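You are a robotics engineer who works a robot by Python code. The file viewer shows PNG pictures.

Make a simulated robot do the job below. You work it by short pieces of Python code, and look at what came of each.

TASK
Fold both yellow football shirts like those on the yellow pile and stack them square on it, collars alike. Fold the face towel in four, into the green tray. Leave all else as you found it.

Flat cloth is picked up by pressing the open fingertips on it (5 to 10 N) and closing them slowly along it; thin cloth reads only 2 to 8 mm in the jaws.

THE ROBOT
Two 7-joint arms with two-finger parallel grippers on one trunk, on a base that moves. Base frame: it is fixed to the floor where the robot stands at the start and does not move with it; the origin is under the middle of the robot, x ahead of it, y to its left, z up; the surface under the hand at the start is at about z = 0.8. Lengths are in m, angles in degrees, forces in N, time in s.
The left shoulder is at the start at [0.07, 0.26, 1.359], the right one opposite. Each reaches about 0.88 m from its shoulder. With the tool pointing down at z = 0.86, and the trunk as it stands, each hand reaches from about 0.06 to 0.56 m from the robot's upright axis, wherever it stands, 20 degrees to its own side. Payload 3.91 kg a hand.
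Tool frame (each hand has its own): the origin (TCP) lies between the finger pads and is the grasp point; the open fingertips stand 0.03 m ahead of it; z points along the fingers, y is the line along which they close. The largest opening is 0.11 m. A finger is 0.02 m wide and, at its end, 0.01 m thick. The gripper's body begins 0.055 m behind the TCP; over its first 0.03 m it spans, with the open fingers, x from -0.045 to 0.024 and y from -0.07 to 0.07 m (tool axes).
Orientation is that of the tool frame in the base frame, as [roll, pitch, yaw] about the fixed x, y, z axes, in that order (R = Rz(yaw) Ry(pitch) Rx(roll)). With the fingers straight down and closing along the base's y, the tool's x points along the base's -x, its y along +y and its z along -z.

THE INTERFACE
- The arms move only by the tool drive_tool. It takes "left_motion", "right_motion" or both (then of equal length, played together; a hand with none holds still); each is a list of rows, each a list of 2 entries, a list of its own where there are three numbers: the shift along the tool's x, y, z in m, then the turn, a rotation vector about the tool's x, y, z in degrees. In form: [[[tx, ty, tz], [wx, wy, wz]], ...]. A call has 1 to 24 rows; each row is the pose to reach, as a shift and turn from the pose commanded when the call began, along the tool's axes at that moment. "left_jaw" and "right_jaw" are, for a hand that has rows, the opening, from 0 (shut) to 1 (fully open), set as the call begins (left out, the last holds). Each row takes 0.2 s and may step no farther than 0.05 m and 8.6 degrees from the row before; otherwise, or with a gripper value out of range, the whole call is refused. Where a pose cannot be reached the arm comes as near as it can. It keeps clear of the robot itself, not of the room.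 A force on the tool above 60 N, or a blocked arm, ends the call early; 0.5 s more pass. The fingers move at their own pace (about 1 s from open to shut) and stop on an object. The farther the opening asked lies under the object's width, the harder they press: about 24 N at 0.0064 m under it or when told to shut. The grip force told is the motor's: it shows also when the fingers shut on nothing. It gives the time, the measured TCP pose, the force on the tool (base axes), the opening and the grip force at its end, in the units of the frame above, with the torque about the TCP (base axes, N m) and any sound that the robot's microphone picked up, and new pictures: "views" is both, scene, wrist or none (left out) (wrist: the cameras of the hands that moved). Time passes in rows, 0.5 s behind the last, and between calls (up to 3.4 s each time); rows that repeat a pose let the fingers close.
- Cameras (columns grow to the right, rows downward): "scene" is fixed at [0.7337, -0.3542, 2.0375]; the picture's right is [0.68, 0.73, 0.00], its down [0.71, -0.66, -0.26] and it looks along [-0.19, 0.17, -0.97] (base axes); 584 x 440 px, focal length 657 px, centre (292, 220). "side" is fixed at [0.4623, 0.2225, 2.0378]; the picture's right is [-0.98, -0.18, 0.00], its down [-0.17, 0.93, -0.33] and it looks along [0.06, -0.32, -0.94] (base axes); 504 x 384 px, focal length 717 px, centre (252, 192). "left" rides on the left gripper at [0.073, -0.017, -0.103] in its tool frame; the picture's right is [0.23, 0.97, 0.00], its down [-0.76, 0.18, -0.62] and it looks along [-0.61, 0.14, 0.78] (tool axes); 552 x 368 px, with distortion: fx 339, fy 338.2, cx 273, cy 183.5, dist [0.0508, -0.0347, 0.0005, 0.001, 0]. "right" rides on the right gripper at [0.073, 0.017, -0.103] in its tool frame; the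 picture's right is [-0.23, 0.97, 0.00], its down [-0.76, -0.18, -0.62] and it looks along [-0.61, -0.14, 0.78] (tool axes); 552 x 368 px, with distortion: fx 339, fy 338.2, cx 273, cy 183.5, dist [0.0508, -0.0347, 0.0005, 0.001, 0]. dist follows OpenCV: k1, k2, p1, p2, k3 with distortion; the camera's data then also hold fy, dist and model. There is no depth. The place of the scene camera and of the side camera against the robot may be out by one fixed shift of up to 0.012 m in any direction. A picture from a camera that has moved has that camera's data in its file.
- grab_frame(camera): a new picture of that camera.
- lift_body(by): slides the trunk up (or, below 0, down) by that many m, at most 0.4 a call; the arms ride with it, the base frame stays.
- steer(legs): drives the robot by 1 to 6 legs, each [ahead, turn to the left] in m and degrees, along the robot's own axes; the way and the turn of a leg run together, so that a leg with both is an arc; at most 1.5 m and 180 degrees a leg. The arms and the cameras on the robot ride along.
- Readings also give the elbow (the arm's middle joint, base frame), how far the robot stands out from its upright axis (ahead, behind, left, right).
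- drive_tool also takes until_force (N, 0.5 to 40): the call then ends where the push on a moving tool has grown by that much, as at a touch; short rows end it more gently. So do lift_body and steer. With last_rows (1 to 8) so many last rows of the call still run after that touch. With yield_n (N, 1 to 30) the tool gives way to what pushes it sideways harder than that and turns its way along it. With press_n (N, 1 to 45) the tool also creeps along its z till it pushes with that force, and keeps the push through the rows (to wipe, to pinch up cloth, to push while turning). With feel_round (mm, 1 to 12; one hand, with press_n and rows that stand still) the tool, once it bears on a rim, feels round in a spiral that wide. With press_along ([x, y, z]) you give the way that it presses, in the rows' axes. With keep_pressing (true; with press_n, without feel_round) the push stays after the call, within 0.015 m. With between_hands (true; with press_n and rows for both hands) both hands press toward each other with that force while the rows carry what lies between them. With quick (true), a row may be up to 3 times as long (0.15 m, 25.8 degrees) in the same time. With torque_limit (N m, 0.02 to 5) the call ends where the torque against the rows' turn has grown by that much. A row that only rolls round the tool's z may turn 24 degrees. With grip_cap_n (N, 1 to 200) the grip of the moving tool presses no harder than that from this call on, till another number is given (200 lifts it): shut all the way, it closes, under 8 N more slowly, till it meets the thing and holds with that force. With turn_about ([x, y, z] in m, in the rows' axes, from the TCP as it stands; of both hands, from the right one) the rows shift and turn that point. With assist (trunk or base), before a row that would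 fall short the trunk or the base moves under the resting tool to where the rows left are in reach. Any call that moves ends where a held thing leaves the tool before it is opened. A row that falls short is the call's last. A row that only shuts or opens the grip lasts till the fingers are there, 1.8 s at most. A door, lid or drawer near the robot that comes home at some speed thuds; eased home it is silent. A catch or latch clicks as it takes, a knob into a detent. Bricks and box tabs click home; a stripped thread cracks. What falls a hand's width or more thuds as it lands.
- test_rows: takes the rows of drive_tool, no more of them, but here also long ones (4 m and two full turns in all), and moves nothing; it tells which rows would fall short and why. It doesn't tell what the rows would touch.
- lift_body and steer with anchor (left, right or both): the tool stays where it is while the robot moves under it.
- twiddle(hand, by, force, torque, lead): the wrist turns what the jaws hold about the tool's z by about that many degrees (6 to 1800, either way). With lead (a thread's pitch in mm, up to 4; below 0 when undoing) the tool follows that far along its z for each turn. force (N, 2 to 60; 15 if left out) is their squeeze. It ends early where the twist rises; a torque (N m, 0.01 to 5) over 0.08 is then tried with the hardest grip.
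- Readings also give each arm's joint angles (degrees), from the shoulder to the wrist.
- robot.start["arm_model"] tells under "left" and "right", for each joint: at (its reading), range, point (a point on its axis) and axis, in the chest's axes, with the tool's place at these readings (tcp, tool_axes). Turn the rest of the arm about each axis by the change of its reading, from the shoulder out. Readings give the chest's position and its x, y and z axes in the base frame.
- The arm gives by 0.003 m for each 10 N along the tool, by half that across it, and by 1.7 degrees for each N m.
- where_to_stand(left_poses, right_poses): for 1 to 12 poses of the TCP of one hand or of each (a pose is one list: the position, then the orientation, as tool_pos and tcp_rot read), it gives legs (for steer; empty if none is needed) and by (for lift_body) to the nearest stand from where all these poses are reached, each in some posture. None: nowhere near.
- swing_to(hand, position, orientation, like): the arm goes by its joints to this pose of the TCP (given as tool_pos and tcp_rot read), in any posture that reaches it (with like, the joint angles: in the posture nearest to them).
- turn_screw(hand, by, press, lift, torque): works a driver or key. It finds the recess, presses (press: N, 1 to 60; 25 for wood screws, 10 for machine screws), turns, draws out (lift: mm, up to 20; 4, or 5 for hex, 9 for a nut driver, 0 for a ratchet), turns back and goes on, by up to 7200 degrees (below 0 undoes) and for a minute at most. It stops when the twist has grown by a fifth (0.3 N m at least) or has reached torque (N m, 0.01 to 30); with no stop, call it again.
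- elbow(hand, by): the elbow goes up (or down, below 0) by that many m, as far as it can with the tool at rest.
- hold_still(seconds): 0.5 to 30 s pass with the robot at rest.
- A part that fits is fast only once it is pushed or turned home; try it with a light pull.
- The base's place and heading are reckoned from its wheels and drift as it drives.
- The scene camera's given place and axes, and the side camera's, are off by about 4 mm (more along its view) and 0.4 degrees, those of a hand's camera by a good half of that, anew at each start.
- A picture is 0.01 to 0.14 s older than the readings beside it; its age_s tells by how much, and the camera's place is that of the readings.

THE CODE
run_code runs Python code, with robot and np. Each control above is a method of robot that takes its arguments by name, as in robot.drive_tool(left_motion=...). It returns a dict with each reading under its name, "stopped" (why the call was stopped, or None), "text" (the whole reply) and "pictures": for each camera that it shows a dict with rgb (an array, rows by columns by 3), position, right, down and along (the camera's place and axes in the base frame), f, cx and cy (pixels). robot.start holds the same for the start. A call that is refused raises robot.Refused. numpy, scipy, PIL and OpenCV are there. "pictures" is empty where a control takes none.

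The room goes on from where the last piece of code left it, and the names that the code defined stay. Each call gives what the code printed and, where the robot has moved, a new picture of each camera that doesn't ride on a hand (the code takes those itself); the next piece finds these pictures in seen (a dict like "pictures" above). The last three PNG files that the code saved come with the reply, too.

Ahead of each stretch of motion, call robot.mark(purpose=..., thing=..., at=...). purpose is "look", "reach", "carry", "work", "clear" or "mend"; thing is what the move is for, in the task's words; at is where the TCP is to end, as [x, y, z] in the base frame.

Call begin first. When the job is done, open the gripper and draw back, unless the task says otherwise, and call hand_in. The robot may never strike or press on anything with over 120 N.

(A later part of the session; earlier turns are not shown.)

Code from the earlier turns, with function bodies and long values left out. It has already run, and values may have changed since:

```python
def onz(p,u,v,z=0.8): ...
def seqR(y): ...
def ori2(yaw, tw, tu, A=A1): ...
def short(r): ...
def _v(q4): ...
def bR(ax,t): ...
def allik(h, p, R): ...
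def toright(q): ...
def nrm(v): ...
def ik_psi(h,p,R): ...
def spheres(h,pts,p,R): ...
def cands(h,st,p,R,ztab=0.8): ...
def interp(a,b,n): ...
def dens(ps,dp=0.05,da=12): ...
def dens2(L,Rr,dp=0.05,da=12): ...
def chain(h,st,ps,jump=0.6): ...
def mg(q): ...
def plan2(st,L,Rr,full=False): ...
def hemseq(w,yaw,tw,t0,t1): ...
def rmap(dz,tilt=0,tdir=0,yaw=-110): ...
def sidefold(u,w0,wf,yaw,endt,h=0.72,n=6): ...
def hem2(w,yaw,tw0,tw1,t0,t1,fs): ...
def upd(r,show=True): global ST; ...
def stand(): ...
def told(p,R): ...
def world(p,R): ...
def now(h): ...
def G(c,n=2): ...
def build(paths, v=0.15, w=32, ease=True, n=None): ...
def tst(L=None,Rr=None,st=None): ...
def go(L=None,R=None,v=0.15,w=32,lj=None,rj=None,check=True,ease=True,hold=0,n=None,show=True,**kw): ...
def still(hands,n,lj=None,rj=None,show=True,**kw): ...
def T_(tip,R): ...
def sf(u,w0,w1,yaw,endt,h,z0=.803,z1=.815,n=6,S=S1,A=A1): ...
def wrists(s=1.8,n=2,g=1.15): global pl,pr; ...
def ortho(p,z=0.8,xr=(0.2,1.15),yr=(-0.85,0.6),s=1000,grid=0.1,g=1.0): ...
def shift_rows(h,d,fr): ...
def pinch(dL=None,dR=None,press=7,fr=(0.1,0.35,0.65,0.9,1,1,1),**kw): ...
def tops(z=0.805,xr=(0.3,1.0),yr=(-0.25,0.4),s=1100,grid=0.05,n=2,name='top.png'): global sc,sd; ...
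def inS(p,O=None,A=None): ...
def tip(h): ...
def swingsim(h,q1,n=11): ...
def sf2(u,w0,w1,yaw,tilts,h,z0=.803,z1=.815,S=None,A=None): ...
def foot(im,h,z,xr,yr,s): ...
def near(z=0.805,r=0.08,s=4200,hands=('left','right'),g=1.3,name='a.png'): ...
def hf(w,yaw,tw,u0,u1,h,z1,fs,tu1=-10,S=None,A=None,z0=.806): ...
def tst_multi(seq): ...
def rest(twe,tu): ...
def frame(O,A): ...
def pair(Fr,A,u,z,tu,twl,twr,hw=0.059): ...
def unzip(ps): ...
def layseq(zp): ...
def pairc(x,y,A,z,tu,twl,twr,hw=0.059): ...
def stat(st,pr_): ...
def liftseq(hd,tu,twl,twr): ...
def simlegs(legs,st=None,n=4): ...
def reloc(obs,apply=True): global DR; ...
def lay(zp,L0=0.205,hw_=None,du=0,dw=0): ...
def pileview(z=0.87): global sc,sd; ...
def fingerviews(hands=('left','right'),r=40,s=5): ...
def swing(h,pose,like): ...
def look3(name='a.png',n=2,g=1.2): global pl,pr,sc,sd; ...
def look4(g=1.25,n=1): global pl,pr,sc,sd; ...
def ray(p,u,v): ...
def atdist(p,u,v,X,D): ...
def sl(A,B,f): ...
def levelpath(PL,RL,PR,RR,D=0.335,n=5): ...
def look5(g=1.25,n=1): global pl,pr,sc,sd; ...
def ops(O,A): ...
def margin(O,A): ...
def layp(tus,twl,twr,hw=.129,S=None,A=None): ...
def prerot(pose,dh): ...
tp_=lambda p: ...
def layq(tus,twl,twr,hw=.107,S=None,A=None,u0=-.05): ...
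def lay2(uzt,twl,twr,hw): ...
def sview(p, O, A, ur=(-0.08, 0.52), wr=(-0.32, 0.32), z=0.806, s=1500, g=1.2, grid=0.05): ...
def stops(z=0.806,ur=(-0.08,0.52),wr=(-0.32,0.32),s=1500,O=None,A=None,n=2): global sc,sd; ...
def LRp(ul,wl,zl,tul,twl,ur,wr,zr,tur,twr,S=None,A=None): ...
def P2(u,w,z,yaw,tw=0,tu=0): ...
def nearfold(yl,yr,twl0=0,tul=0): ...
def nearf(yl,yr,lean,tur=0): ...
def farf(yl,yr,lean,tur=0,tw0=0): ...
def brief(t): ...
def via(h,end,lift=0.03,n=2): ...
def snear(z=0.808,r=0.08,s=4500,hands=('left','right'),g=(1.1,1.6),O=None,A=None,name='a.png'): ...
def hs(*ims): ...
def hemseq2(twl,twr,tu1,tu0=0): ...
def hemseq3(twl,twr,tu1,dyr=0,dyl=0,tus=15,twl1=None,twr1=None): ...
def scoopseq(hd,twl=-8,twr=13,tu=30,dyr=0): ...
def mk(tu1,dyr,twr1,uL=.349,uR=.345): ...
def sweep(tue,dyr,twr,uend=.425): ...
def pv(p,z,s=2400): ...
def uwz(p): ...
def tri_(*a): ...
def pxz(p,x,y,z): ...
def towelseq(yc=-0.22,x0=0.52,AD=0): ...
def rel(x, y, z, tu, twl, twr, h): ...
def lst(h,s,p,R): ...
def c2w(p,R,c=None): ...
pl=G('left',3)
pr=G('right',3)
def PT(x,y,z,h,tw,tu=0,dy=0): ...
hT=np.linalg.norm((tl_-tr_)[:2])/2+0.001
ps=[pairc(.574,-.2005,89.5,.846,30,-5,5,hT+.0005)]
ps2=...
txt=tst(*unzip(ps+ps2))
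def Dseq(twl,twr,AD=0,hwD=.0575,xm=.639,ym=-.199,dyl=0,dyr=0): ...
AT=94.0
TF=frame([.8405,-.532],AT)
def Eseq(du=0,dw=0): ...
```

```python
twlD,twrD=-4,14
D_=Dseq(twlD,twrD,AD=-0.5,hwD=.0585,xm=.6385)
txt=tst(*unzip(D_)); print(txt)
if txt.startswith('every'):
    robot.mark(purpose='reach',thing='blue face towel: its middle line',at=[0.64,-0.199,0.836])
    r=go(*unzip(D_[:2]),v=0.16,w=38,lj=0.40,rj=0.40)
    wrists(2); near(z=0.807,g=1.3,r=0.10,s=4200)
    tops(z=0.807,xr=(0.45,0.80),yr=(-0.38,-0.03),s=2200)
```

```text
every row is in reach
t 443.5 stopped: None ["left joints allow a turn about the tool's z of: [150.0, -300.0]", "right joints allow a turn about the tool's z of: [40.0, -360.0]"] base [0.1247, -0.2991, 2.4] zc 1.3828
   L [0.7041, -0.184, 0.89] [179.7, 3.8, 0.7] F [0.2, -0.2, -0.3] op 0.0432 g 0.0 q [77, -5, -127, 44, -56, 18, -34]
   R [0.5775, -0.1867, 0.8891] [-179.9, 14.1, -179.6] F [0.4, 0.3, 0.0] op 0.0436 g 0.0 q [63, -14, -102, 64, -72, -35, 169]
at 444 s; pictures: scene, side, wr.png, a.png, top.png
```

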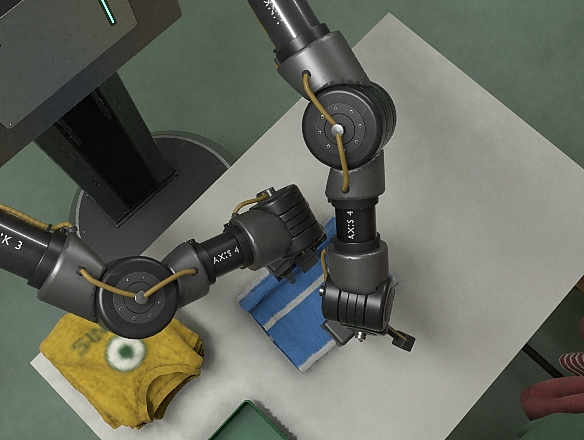

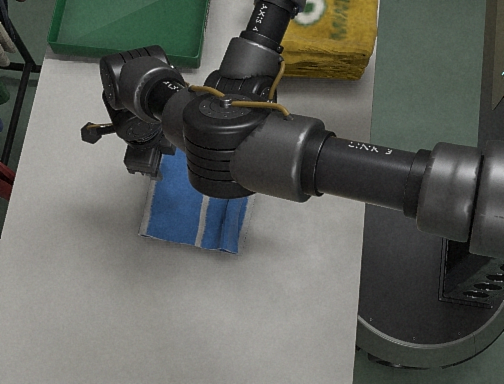

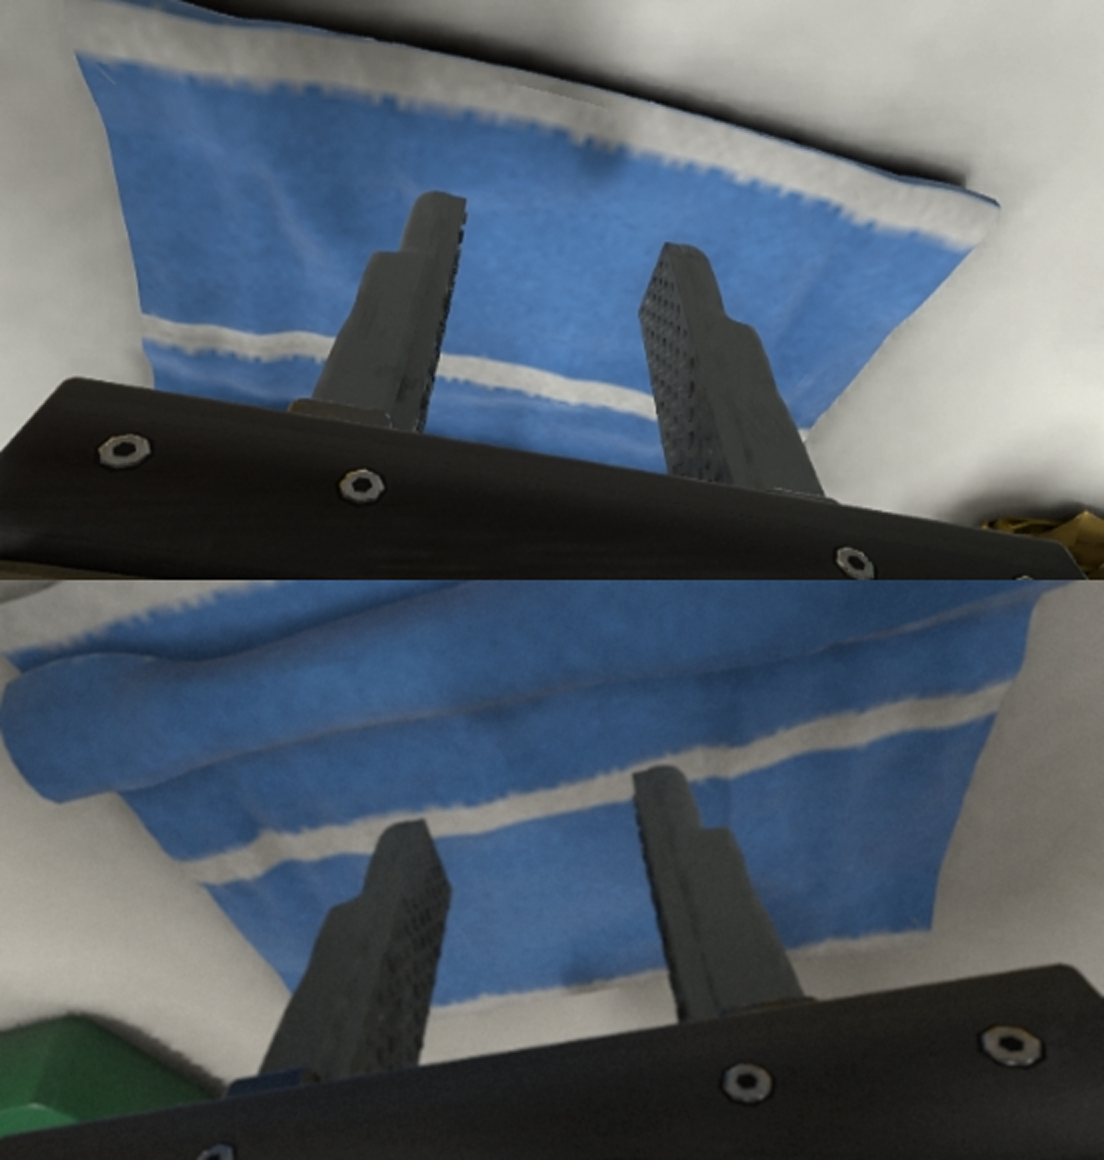

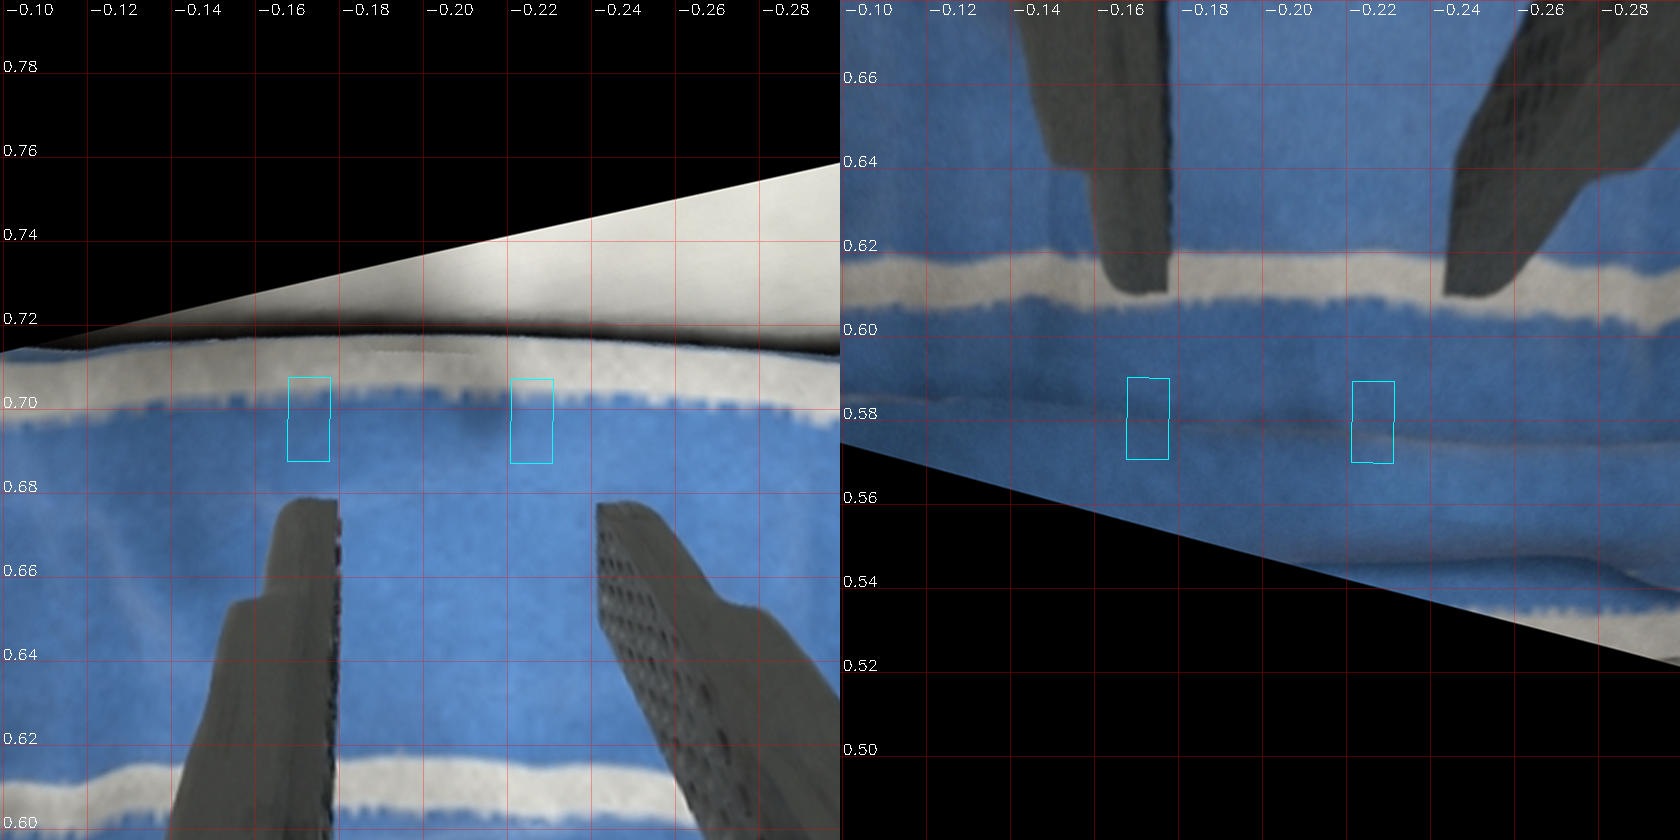

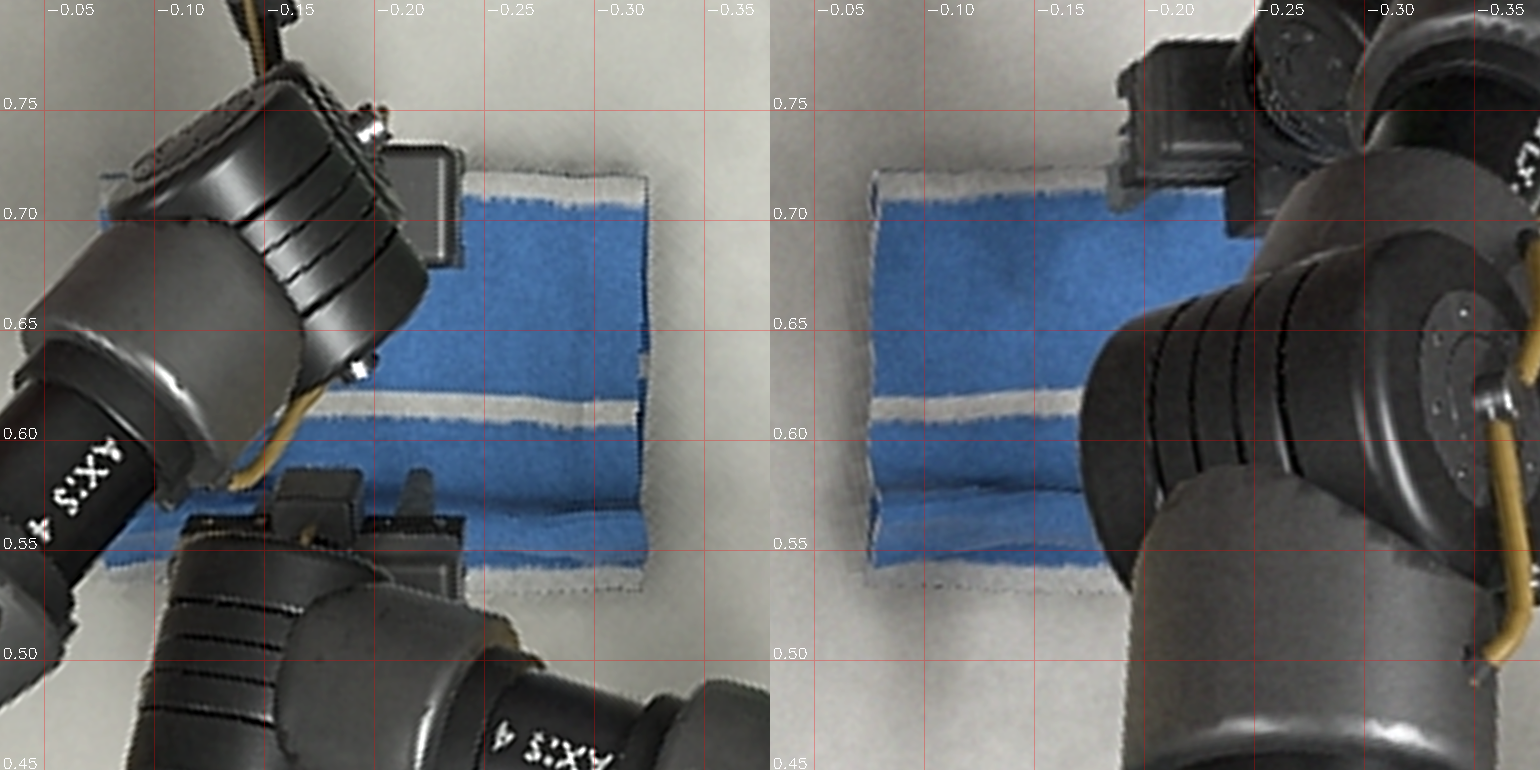

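```python
a,b=onz(pr,178/2,281/2,.806),onz(pr,1016/2,100/2,.806); print('R cam stripe',a,b,(a+b)/2)
a,b=onz(pl,77/2,52/2,.808),onz(pl,975/2,247/2,.808); print('L cam fold',a,b,(a+b)/2)
a,b=onz(pl,142/2,315/2,.806),onz(pl,805/2,428/2,.806); print('L cam stripe',a,b,(a+b)/2)
def PD(h,x,y,z,tw): return T_([x,y,z],ori2(-0.5+(180 if h=='left' else 0),tw,0,-0.5))
ym=-.199
L=[PD('left',.697,ym,z,twlD) for z in (.84,.825,.818,.813,.810)]
R=[PD('right',x,ym,z,twrD) for x,z in [(.556,.842),(.553,.829),(.558,.821),(.564,.815),(.568,.811)]]
print(tst(L+[PD('left',.697,ym,.803,twlD)],R+[PD('right',.546,ym,.803,twrD)]))
print([int(stat(stand(),[told(*PD('left',.697,ym,.805,twlD)),told(*PD('right',x,ym,.805,t_))])) for x in (.568,.546) for t_ in (14,10,18)])
```

```text
R cam stripe [ 0.6059 -0.326   0.806 ] [ 0.6095 -0.0725  0.806 ] [ 0.6077 -0.1993  0.806 ]
L cam fold [ 0.6969 -0.0789  0.808 ] [ 0.6969 -0.3321  0.808 ] [ 0.6969 -0.2055  0.808 ]
L cam stripe [ 0.6096 -0.0791  0.806 ] [ 0.6092 -0.3224  0.806 ] [ 0.6094 -0.2008  0.806 ]
every row is in reach
[12, 10, 14, 13, 11, 15]
at 444 s; pictures: scene, side
```

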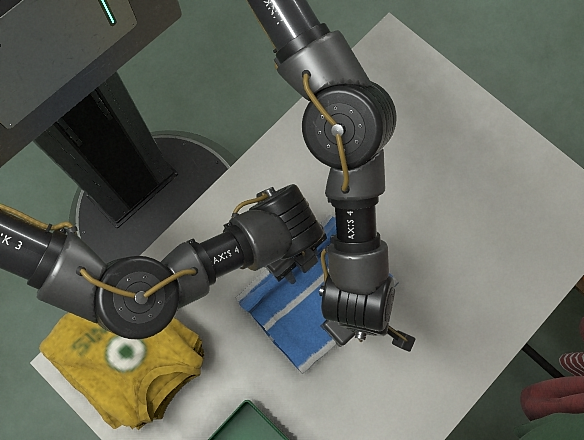

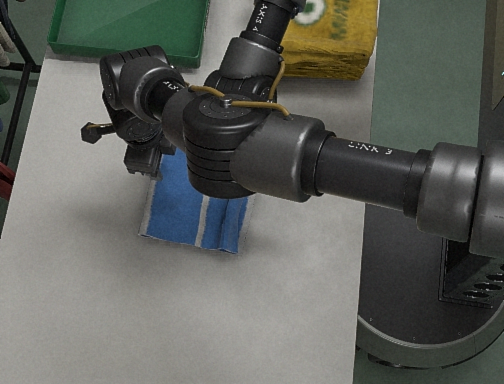

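```python
ym=-.2005
robot.mark(purpose='mend',thing='blue face towel: lay the ridge at its edge flat',at=[0.545,-0.20,0.838])
r=go([PD('left',.697,ym,z,twlD) for z in (.84,.822)],[PD('right',x,ym,z,twrD) for x,z in [(.558,.846),(.552,.832)]],v=0.07)
wrists(2); near(z=0.807,g=1.4,r=0.08,s=5000,hands=('right',))
```

```text
t 445.2 stopped: None ["left joints allow a turn about the tool's z of: [150.0, -60.0]", "right joints allow a turn about the tool's z of: [50.0, -360.0]"] base [0.1247, -0.2991, 2.4] zc 1.3835
   L [0.704, -0.1856, 0.8528] [180.0, 4.1, 0.8] F [0.0, -0.5, 0.2] op 0.0432 g 0.3 q [70, -11, -132, 28, -55, 24, -39]
   R [0.5496, -0.188, 0.8613] [179.9, 14.0, -179.2] F [0.1, 0.5, -0.4] op 0.0436 g 0.1 q [55, -13, -95, 64, -72, -45, 163]
at 445 s; pictures: scene, side, wr.png, a.png
```

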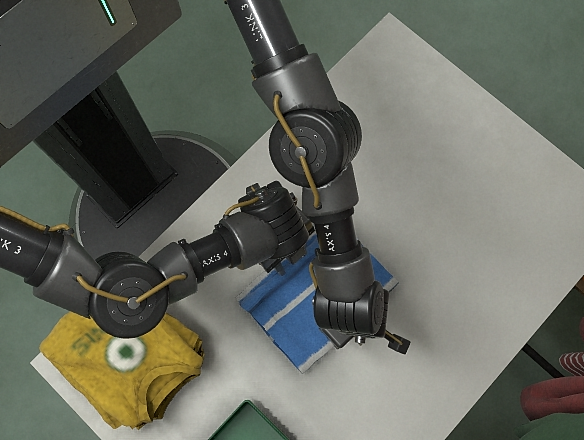

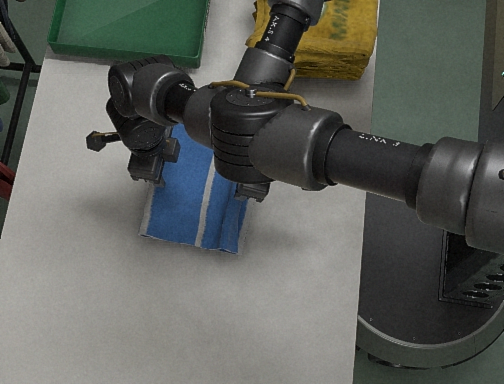

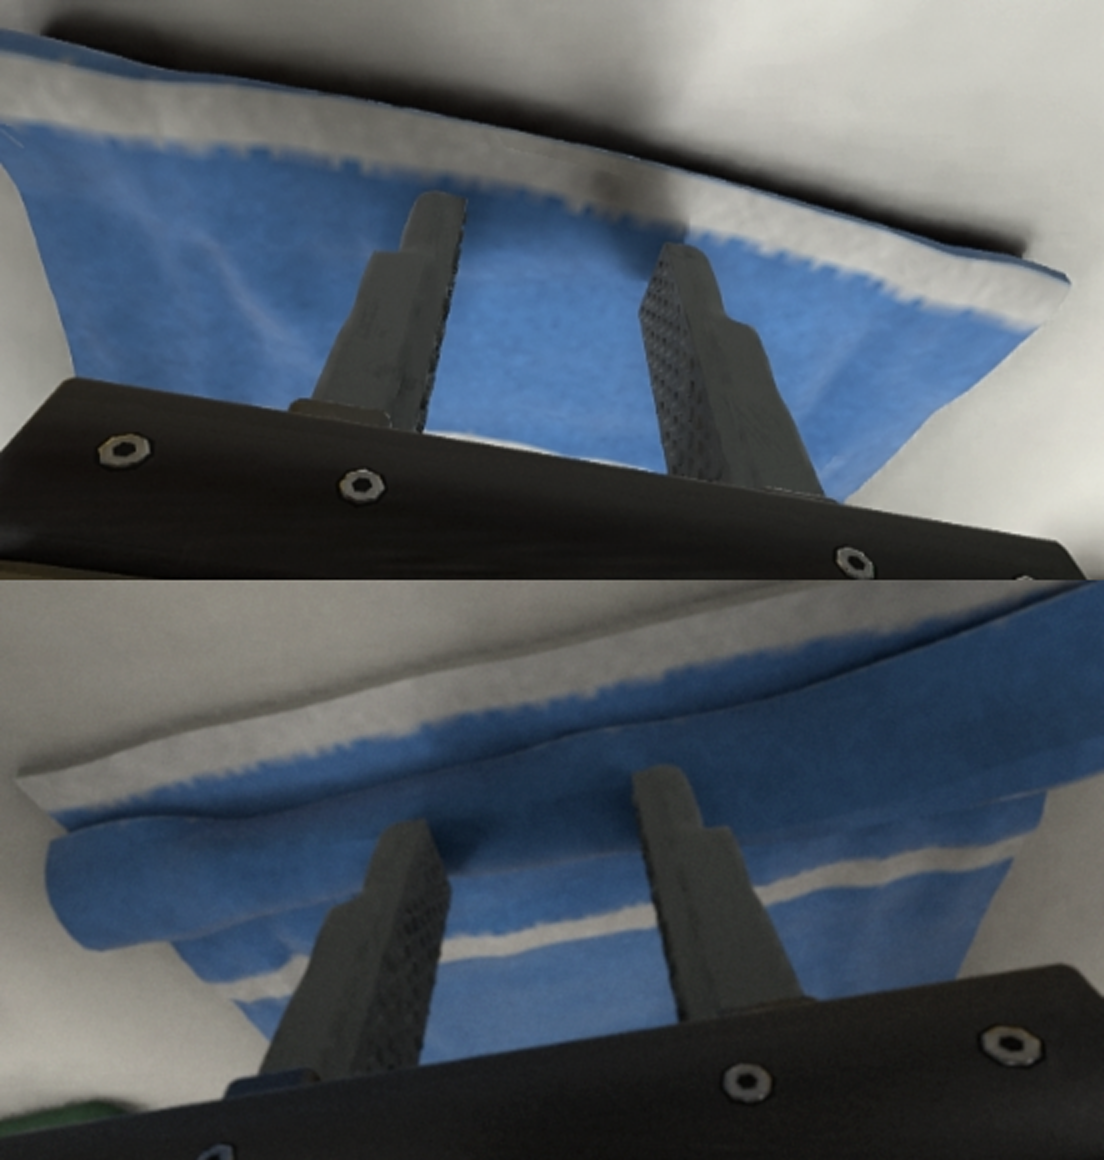

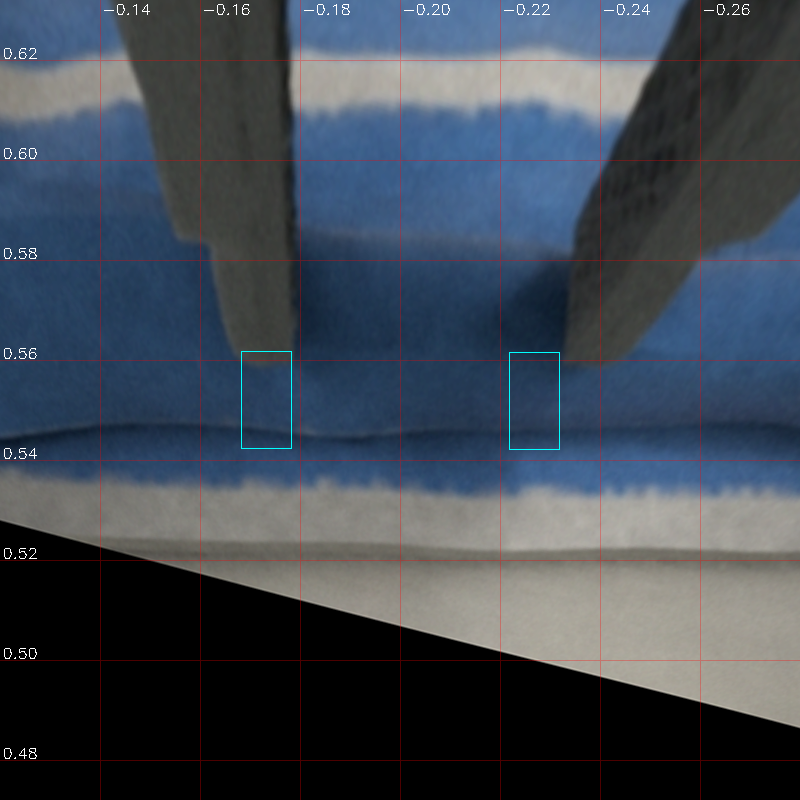

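```python
r=go([PD('left',.697,ym,z,twlD) for z in (.818,.815,.812,.809)],[PD('right',x,ym,z,twrD) for x,z in [(.553,.826),(.559,.820),(.565,.8145),(.569,.811)]],v=0.03)
wrists(2); near(z=0.806,g=1.4,r=0.08,s=5000,hands=('right',))
```

```text
t 448.0 stopped: None ["left joints allow a turn about the tool's z of: [140.0, -20.0]", "right joints allow a turn about the tool's z of: [80.0, -60.0]"] base [0.1247, -0.2991, 2.4] zc 1.3831
   L [0.7041, -0.1852, 0.8381] [180.0, 4.2, 0.9] F [0.2, -1.1, 1.9] op 0.0432 g 0.0 q [67, -14, -139, 21, -52, 30, -38]
   R [0.566, -0.1878, 0.8407] [179.9, 14.0, -179.2] F [-0.5, 0.3, 1.1] op 0.0436 g 0.0 q [50, -12, -87, 57, -66, -51, 148]
at 448 s; pictures: scene, side, wr.png, a.png
```

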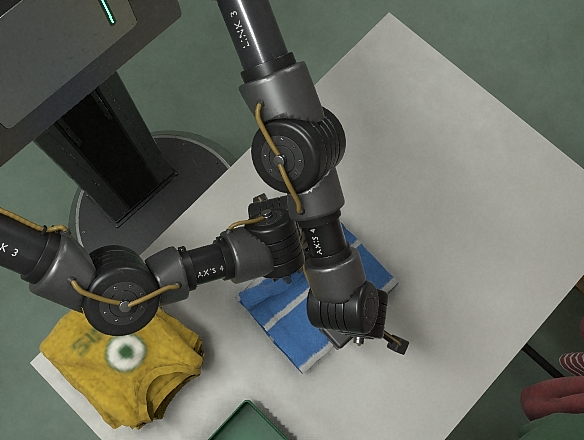

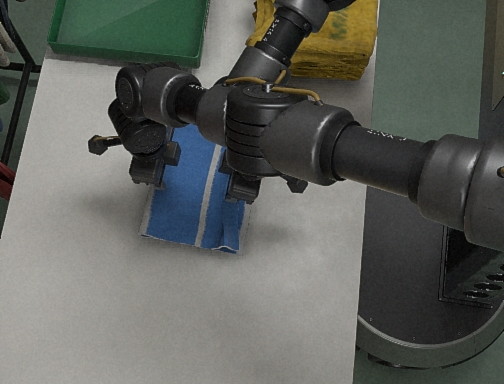

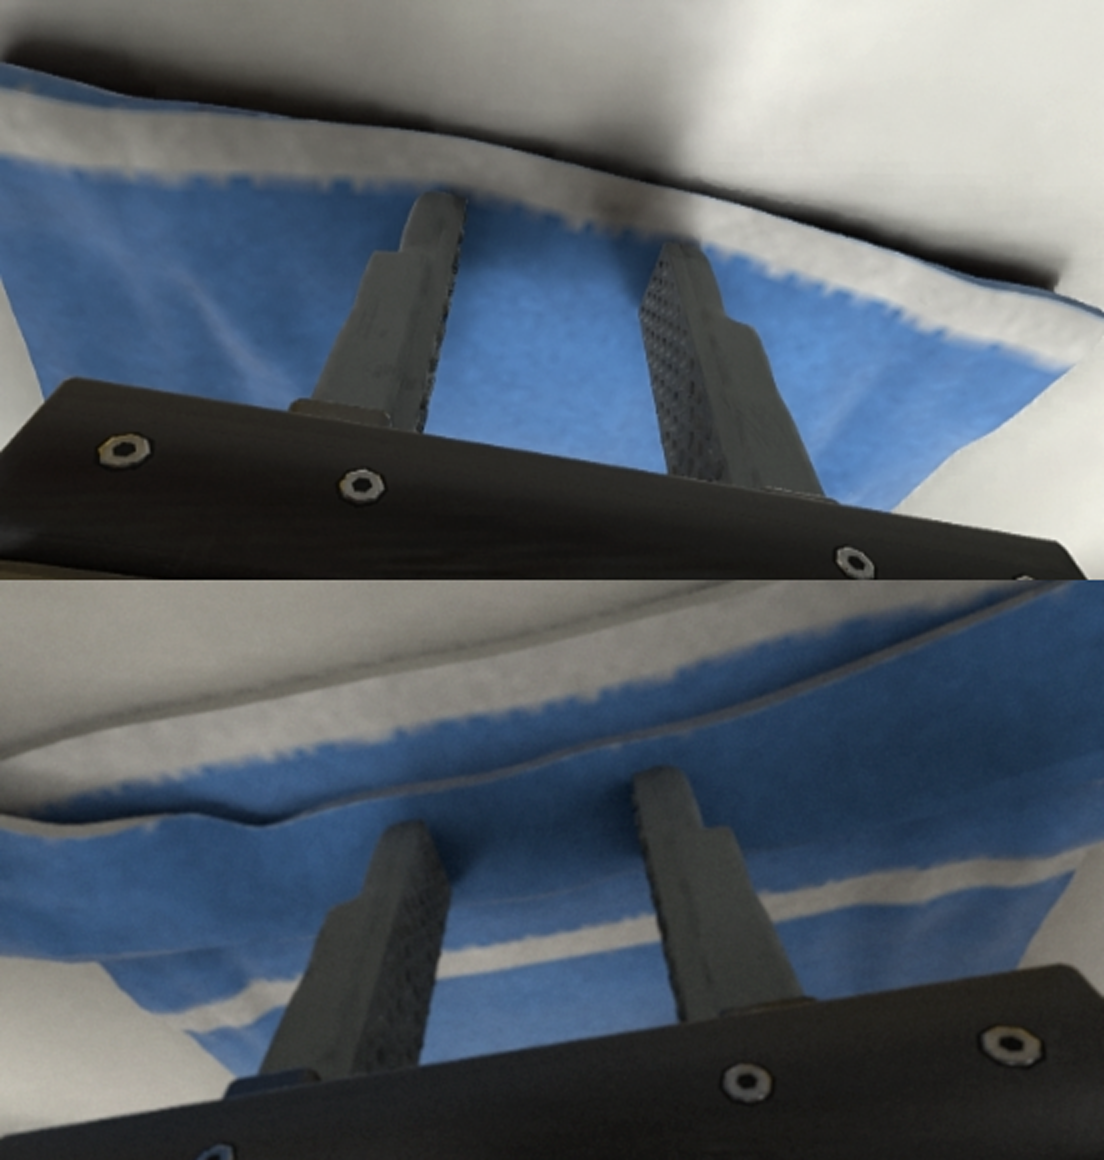

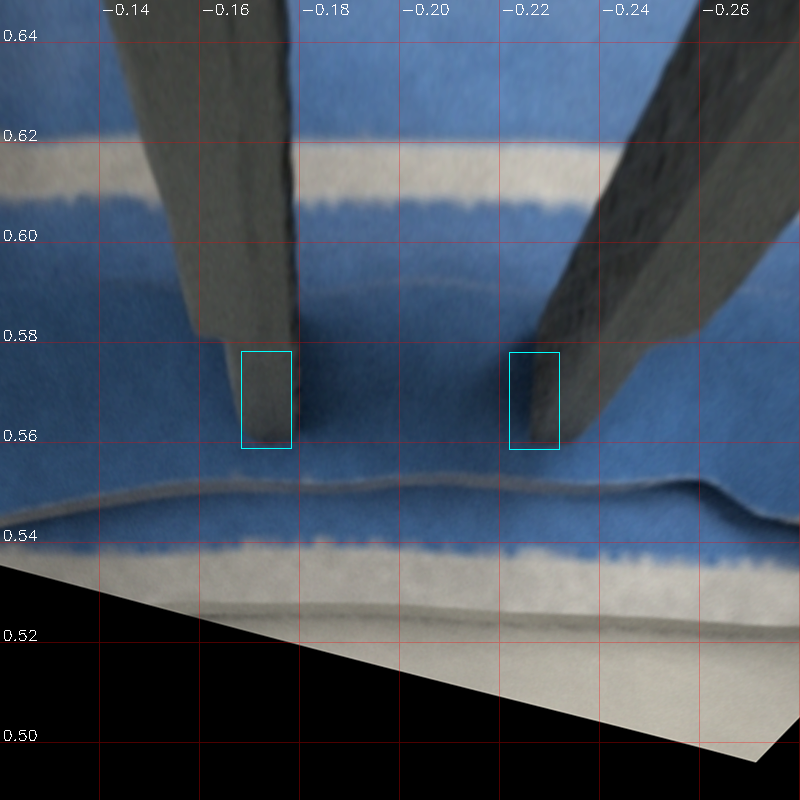

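```python
L=[PD('left',.697,ym,z,twlD) for z in (.8078,.8078,.8078)]; R=[PD('right',x,ym,z,twrD) for x,z in [(.568,.8105),(.557,.8105),(.546,.8105)]]
txt=tst(L,R); print(txt)
if txt.startswith('every'):
    r=go(L,R,v=0.025)
    wrists(2); near(z=0.806,g=1.4,r=0.08,s=5000,hands=('right',))
    tops(z=0.807,xr=(0.45,0.80),yr=(-0.38,-0.03),s=2200)
```

```text
every row is in reach
t 449.8 stopped: None ["left joints allow a turn about the tool's z of: [140.0, -210.0]", "right joints allow a turn about the tool's z of: [70.0, -170.0]"] base [0.1247, -0.2991, 2.4] zc 1.3828
   L [0.704, -0.1856, 0.8381] [-179.6, 3.8, 0.4] F [0.2, 0.1, 1.9] op 0.0432 g 0.0 q [67, -14, -138, 22, -53, 29, -39]
   R [0.544, -0.1889, 0.8391] [179.9, 14.1, -179.7] F [0.6, 0.3, -0.4] op 0.0436 g 0.1 q [46, -11, -84, 61, -68, -57, 149]
at 450 s; pictures: scene, side, wr.png, a.png, top.png
```

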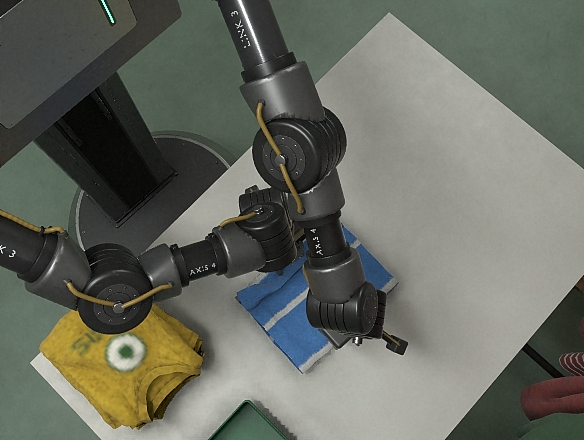

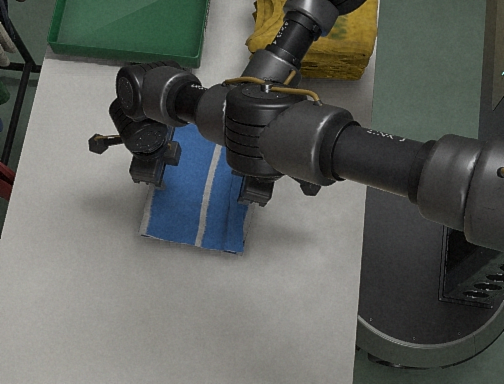

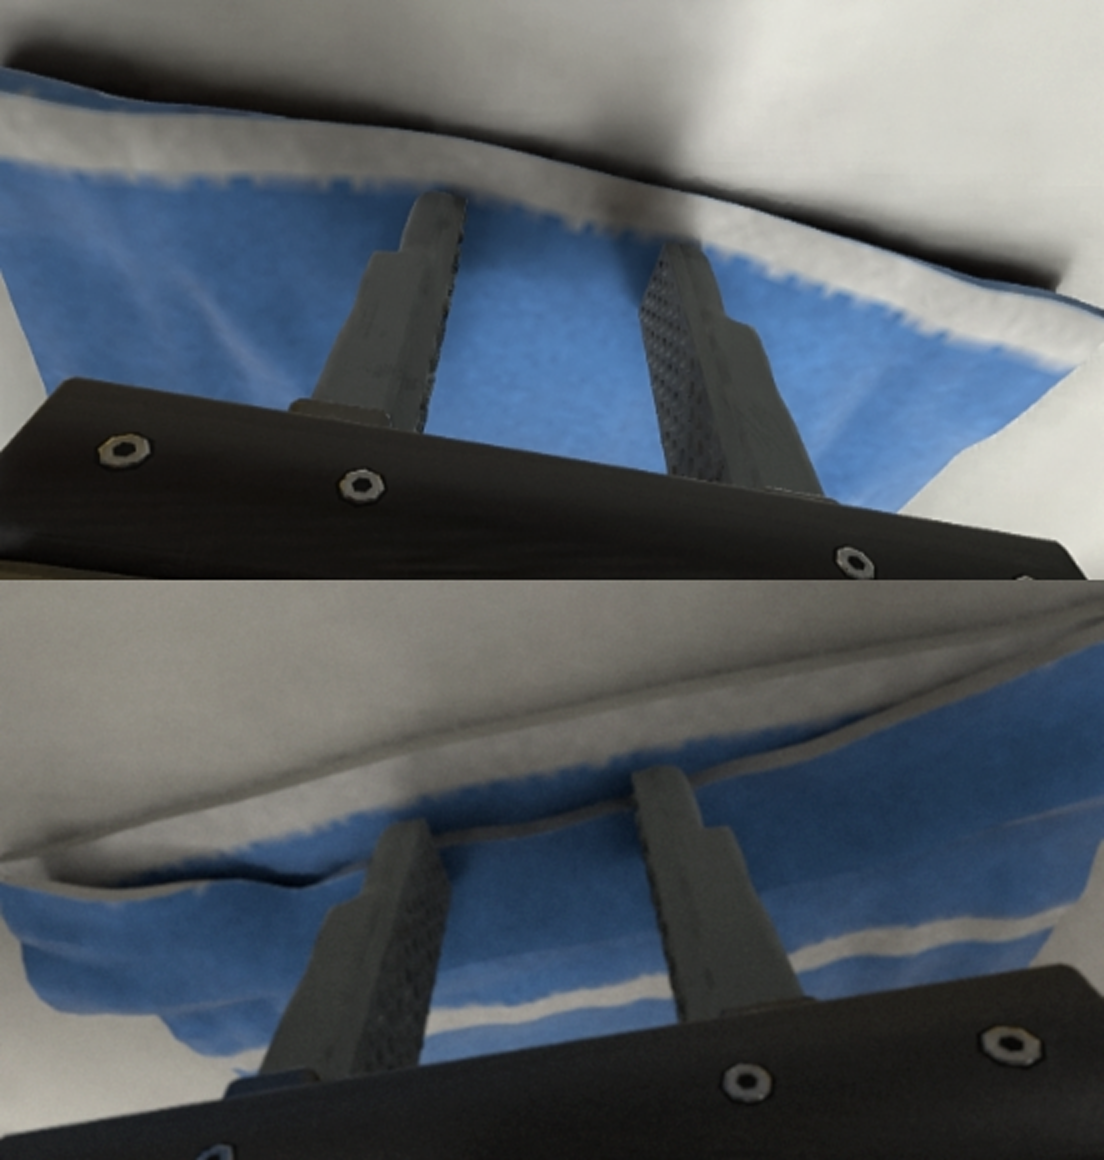

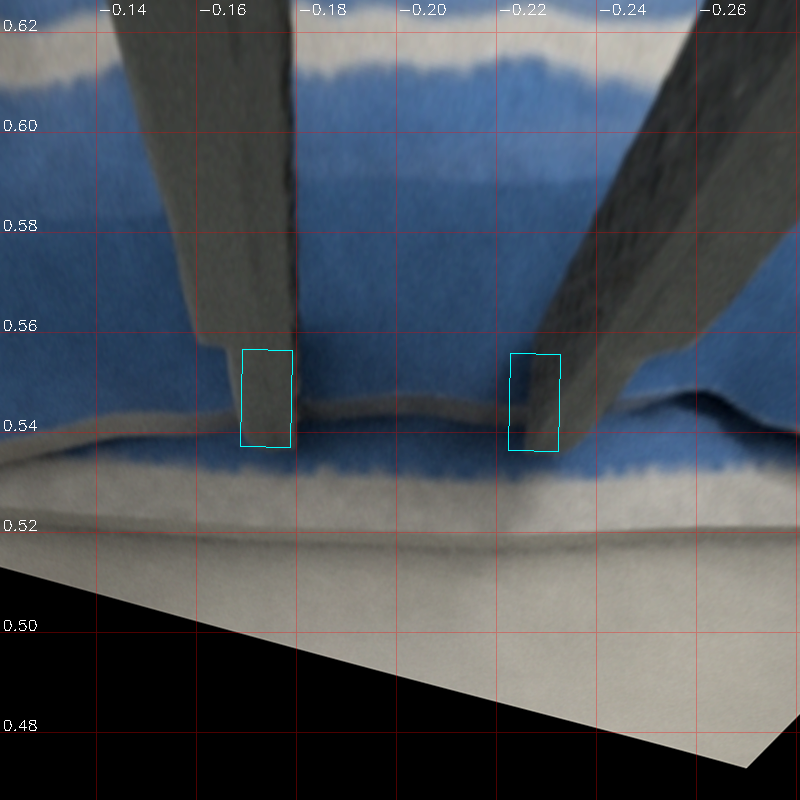

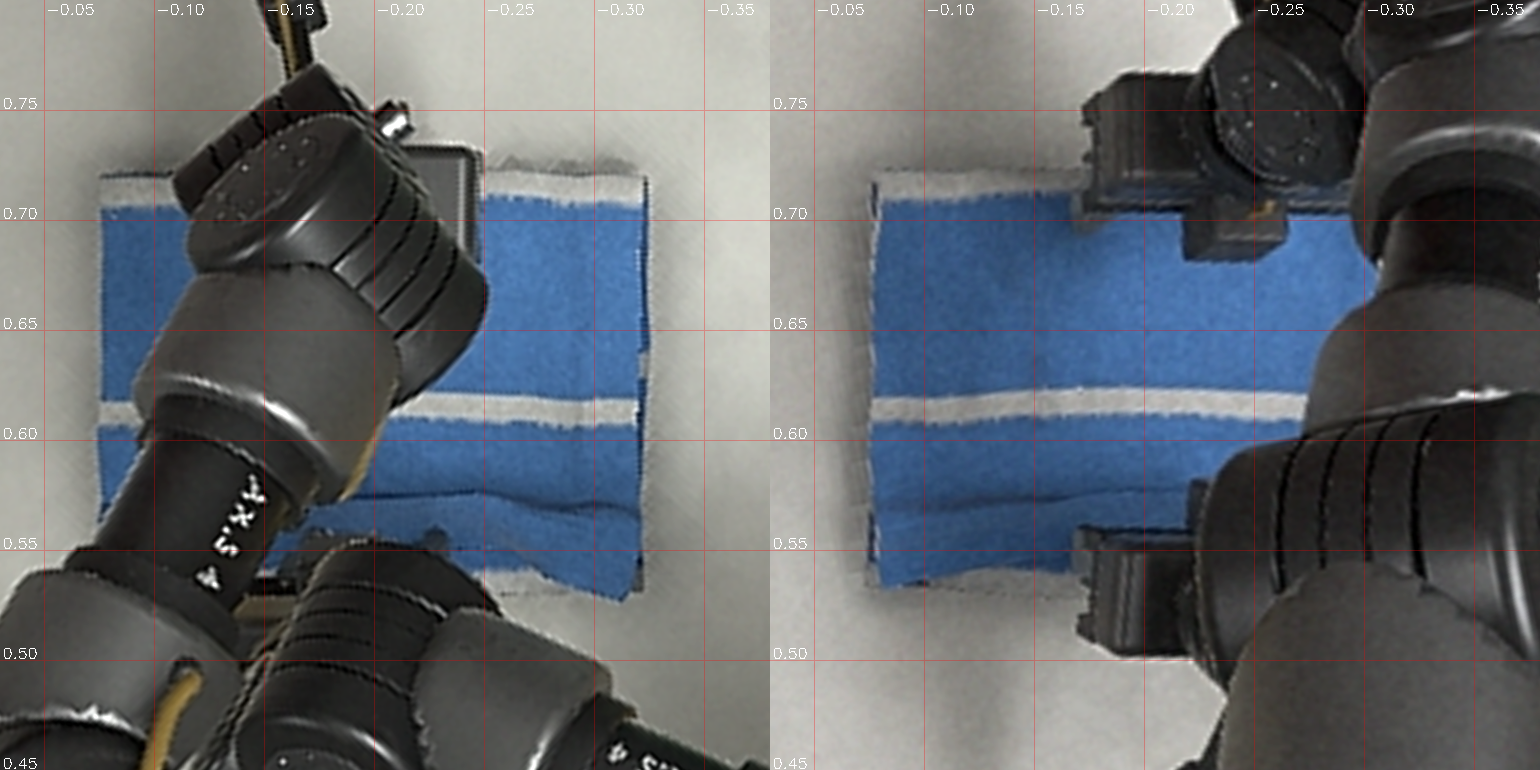

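```python
for xl,tl,xr_,tr in [(.700,-4,.590,14),(.700,-4,.590,17),(.703,-2,.591,18),(.700,-3,.589,18)]:
    L=[PD('left',x,ym,z,t) for x,z,t in [(.697,.812,twlD),(.698,.816,tl),(xl,.815,tl),(xl,.805,tl)]]; R=[PD('right',x,ym,z,t) for x,z,t in [(.548,.826,14),(.568,.835,tr),(xr_,.826,tr),(xr_,.805,tr)]]
    xm=(xl+xr_)/2; h_=(xl-xr_)/2
    up=[pairc(xm,ym,-.5,.84,0,tl,tr,h_),pairc(xm-.01,ym+.005,3,.91,0,tl-2,tr-2,h_),pairc(xm-.01,ym-.015,45,.965,0,-11,12,h_),pairc(.65,-.29,90,.975,-15,-12,12,h_)]
    a,b=unzip(up)
    print((xl,tl,xr_,tr),brief(tst(L+a,R+b)),int(stat(stand(),[told(*L[-1]),told(*R[-1])])))
```

```text
(0.7, -4, 0.59, 14) OK 12
(0.7, -4, 0.59, 17) OK 13
(0.703, -2, 0.591, 18) OK 13
(0.7, -3, 0.589, 18) OK 14
at 450 s; pictures: scene, side
```

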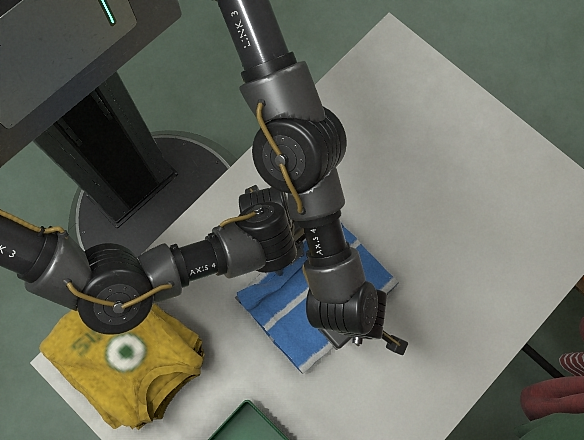

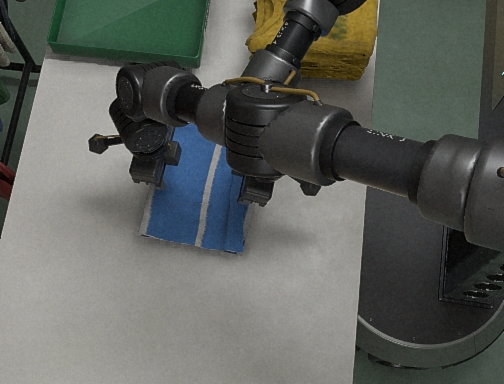

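```python
R=[PD('right',x,ym,z,14) for x,z in [(.547,.824),(.566,.835),(.587,.826),(.589,.812)]]
L=[PD('left',.697,ym,.8078,twlD)]*4
txt=tst(L+[PD('left',.697,ym,.805,twlD)],R+[PD('right',.589,ym,.805,14)]); print(txt)
if txt.startswith('every'):
    robot.mark(purpose='reach',thing='blue face towel: its middle line',at=[0.582,-0.20,0.838])
    r=go(None,R,v=0.07)
    wrists(2); near(z=0.806,g=1.4,r=0.08,s=4500)
```

```text
every row is in reach
t 452.6 stopped: None ["right joints allow a turn about the tool's z of: [40.0, -110.0]"] base [0.1247, -0.2991, 2.4] zc 1.3827
   L [0.704, -0.1856, 0.838] [-179.6, 3.8, 0.4] F [-0.1, 0.0, 2.2] op 0.0432 g 0.1 q [67, -14, -138, 22, -53, 29, -39]
   R [0.5873, -0.1879, 0.8412] [180.0, 13.9, -179.2] F [-0.2, 0.3, -0.1] op 0.0436 g 0.1 q [36, -11, -60, 58, -52, -72, 111]
at 453 s; pictures: scene, side, wr.png, a.png
```

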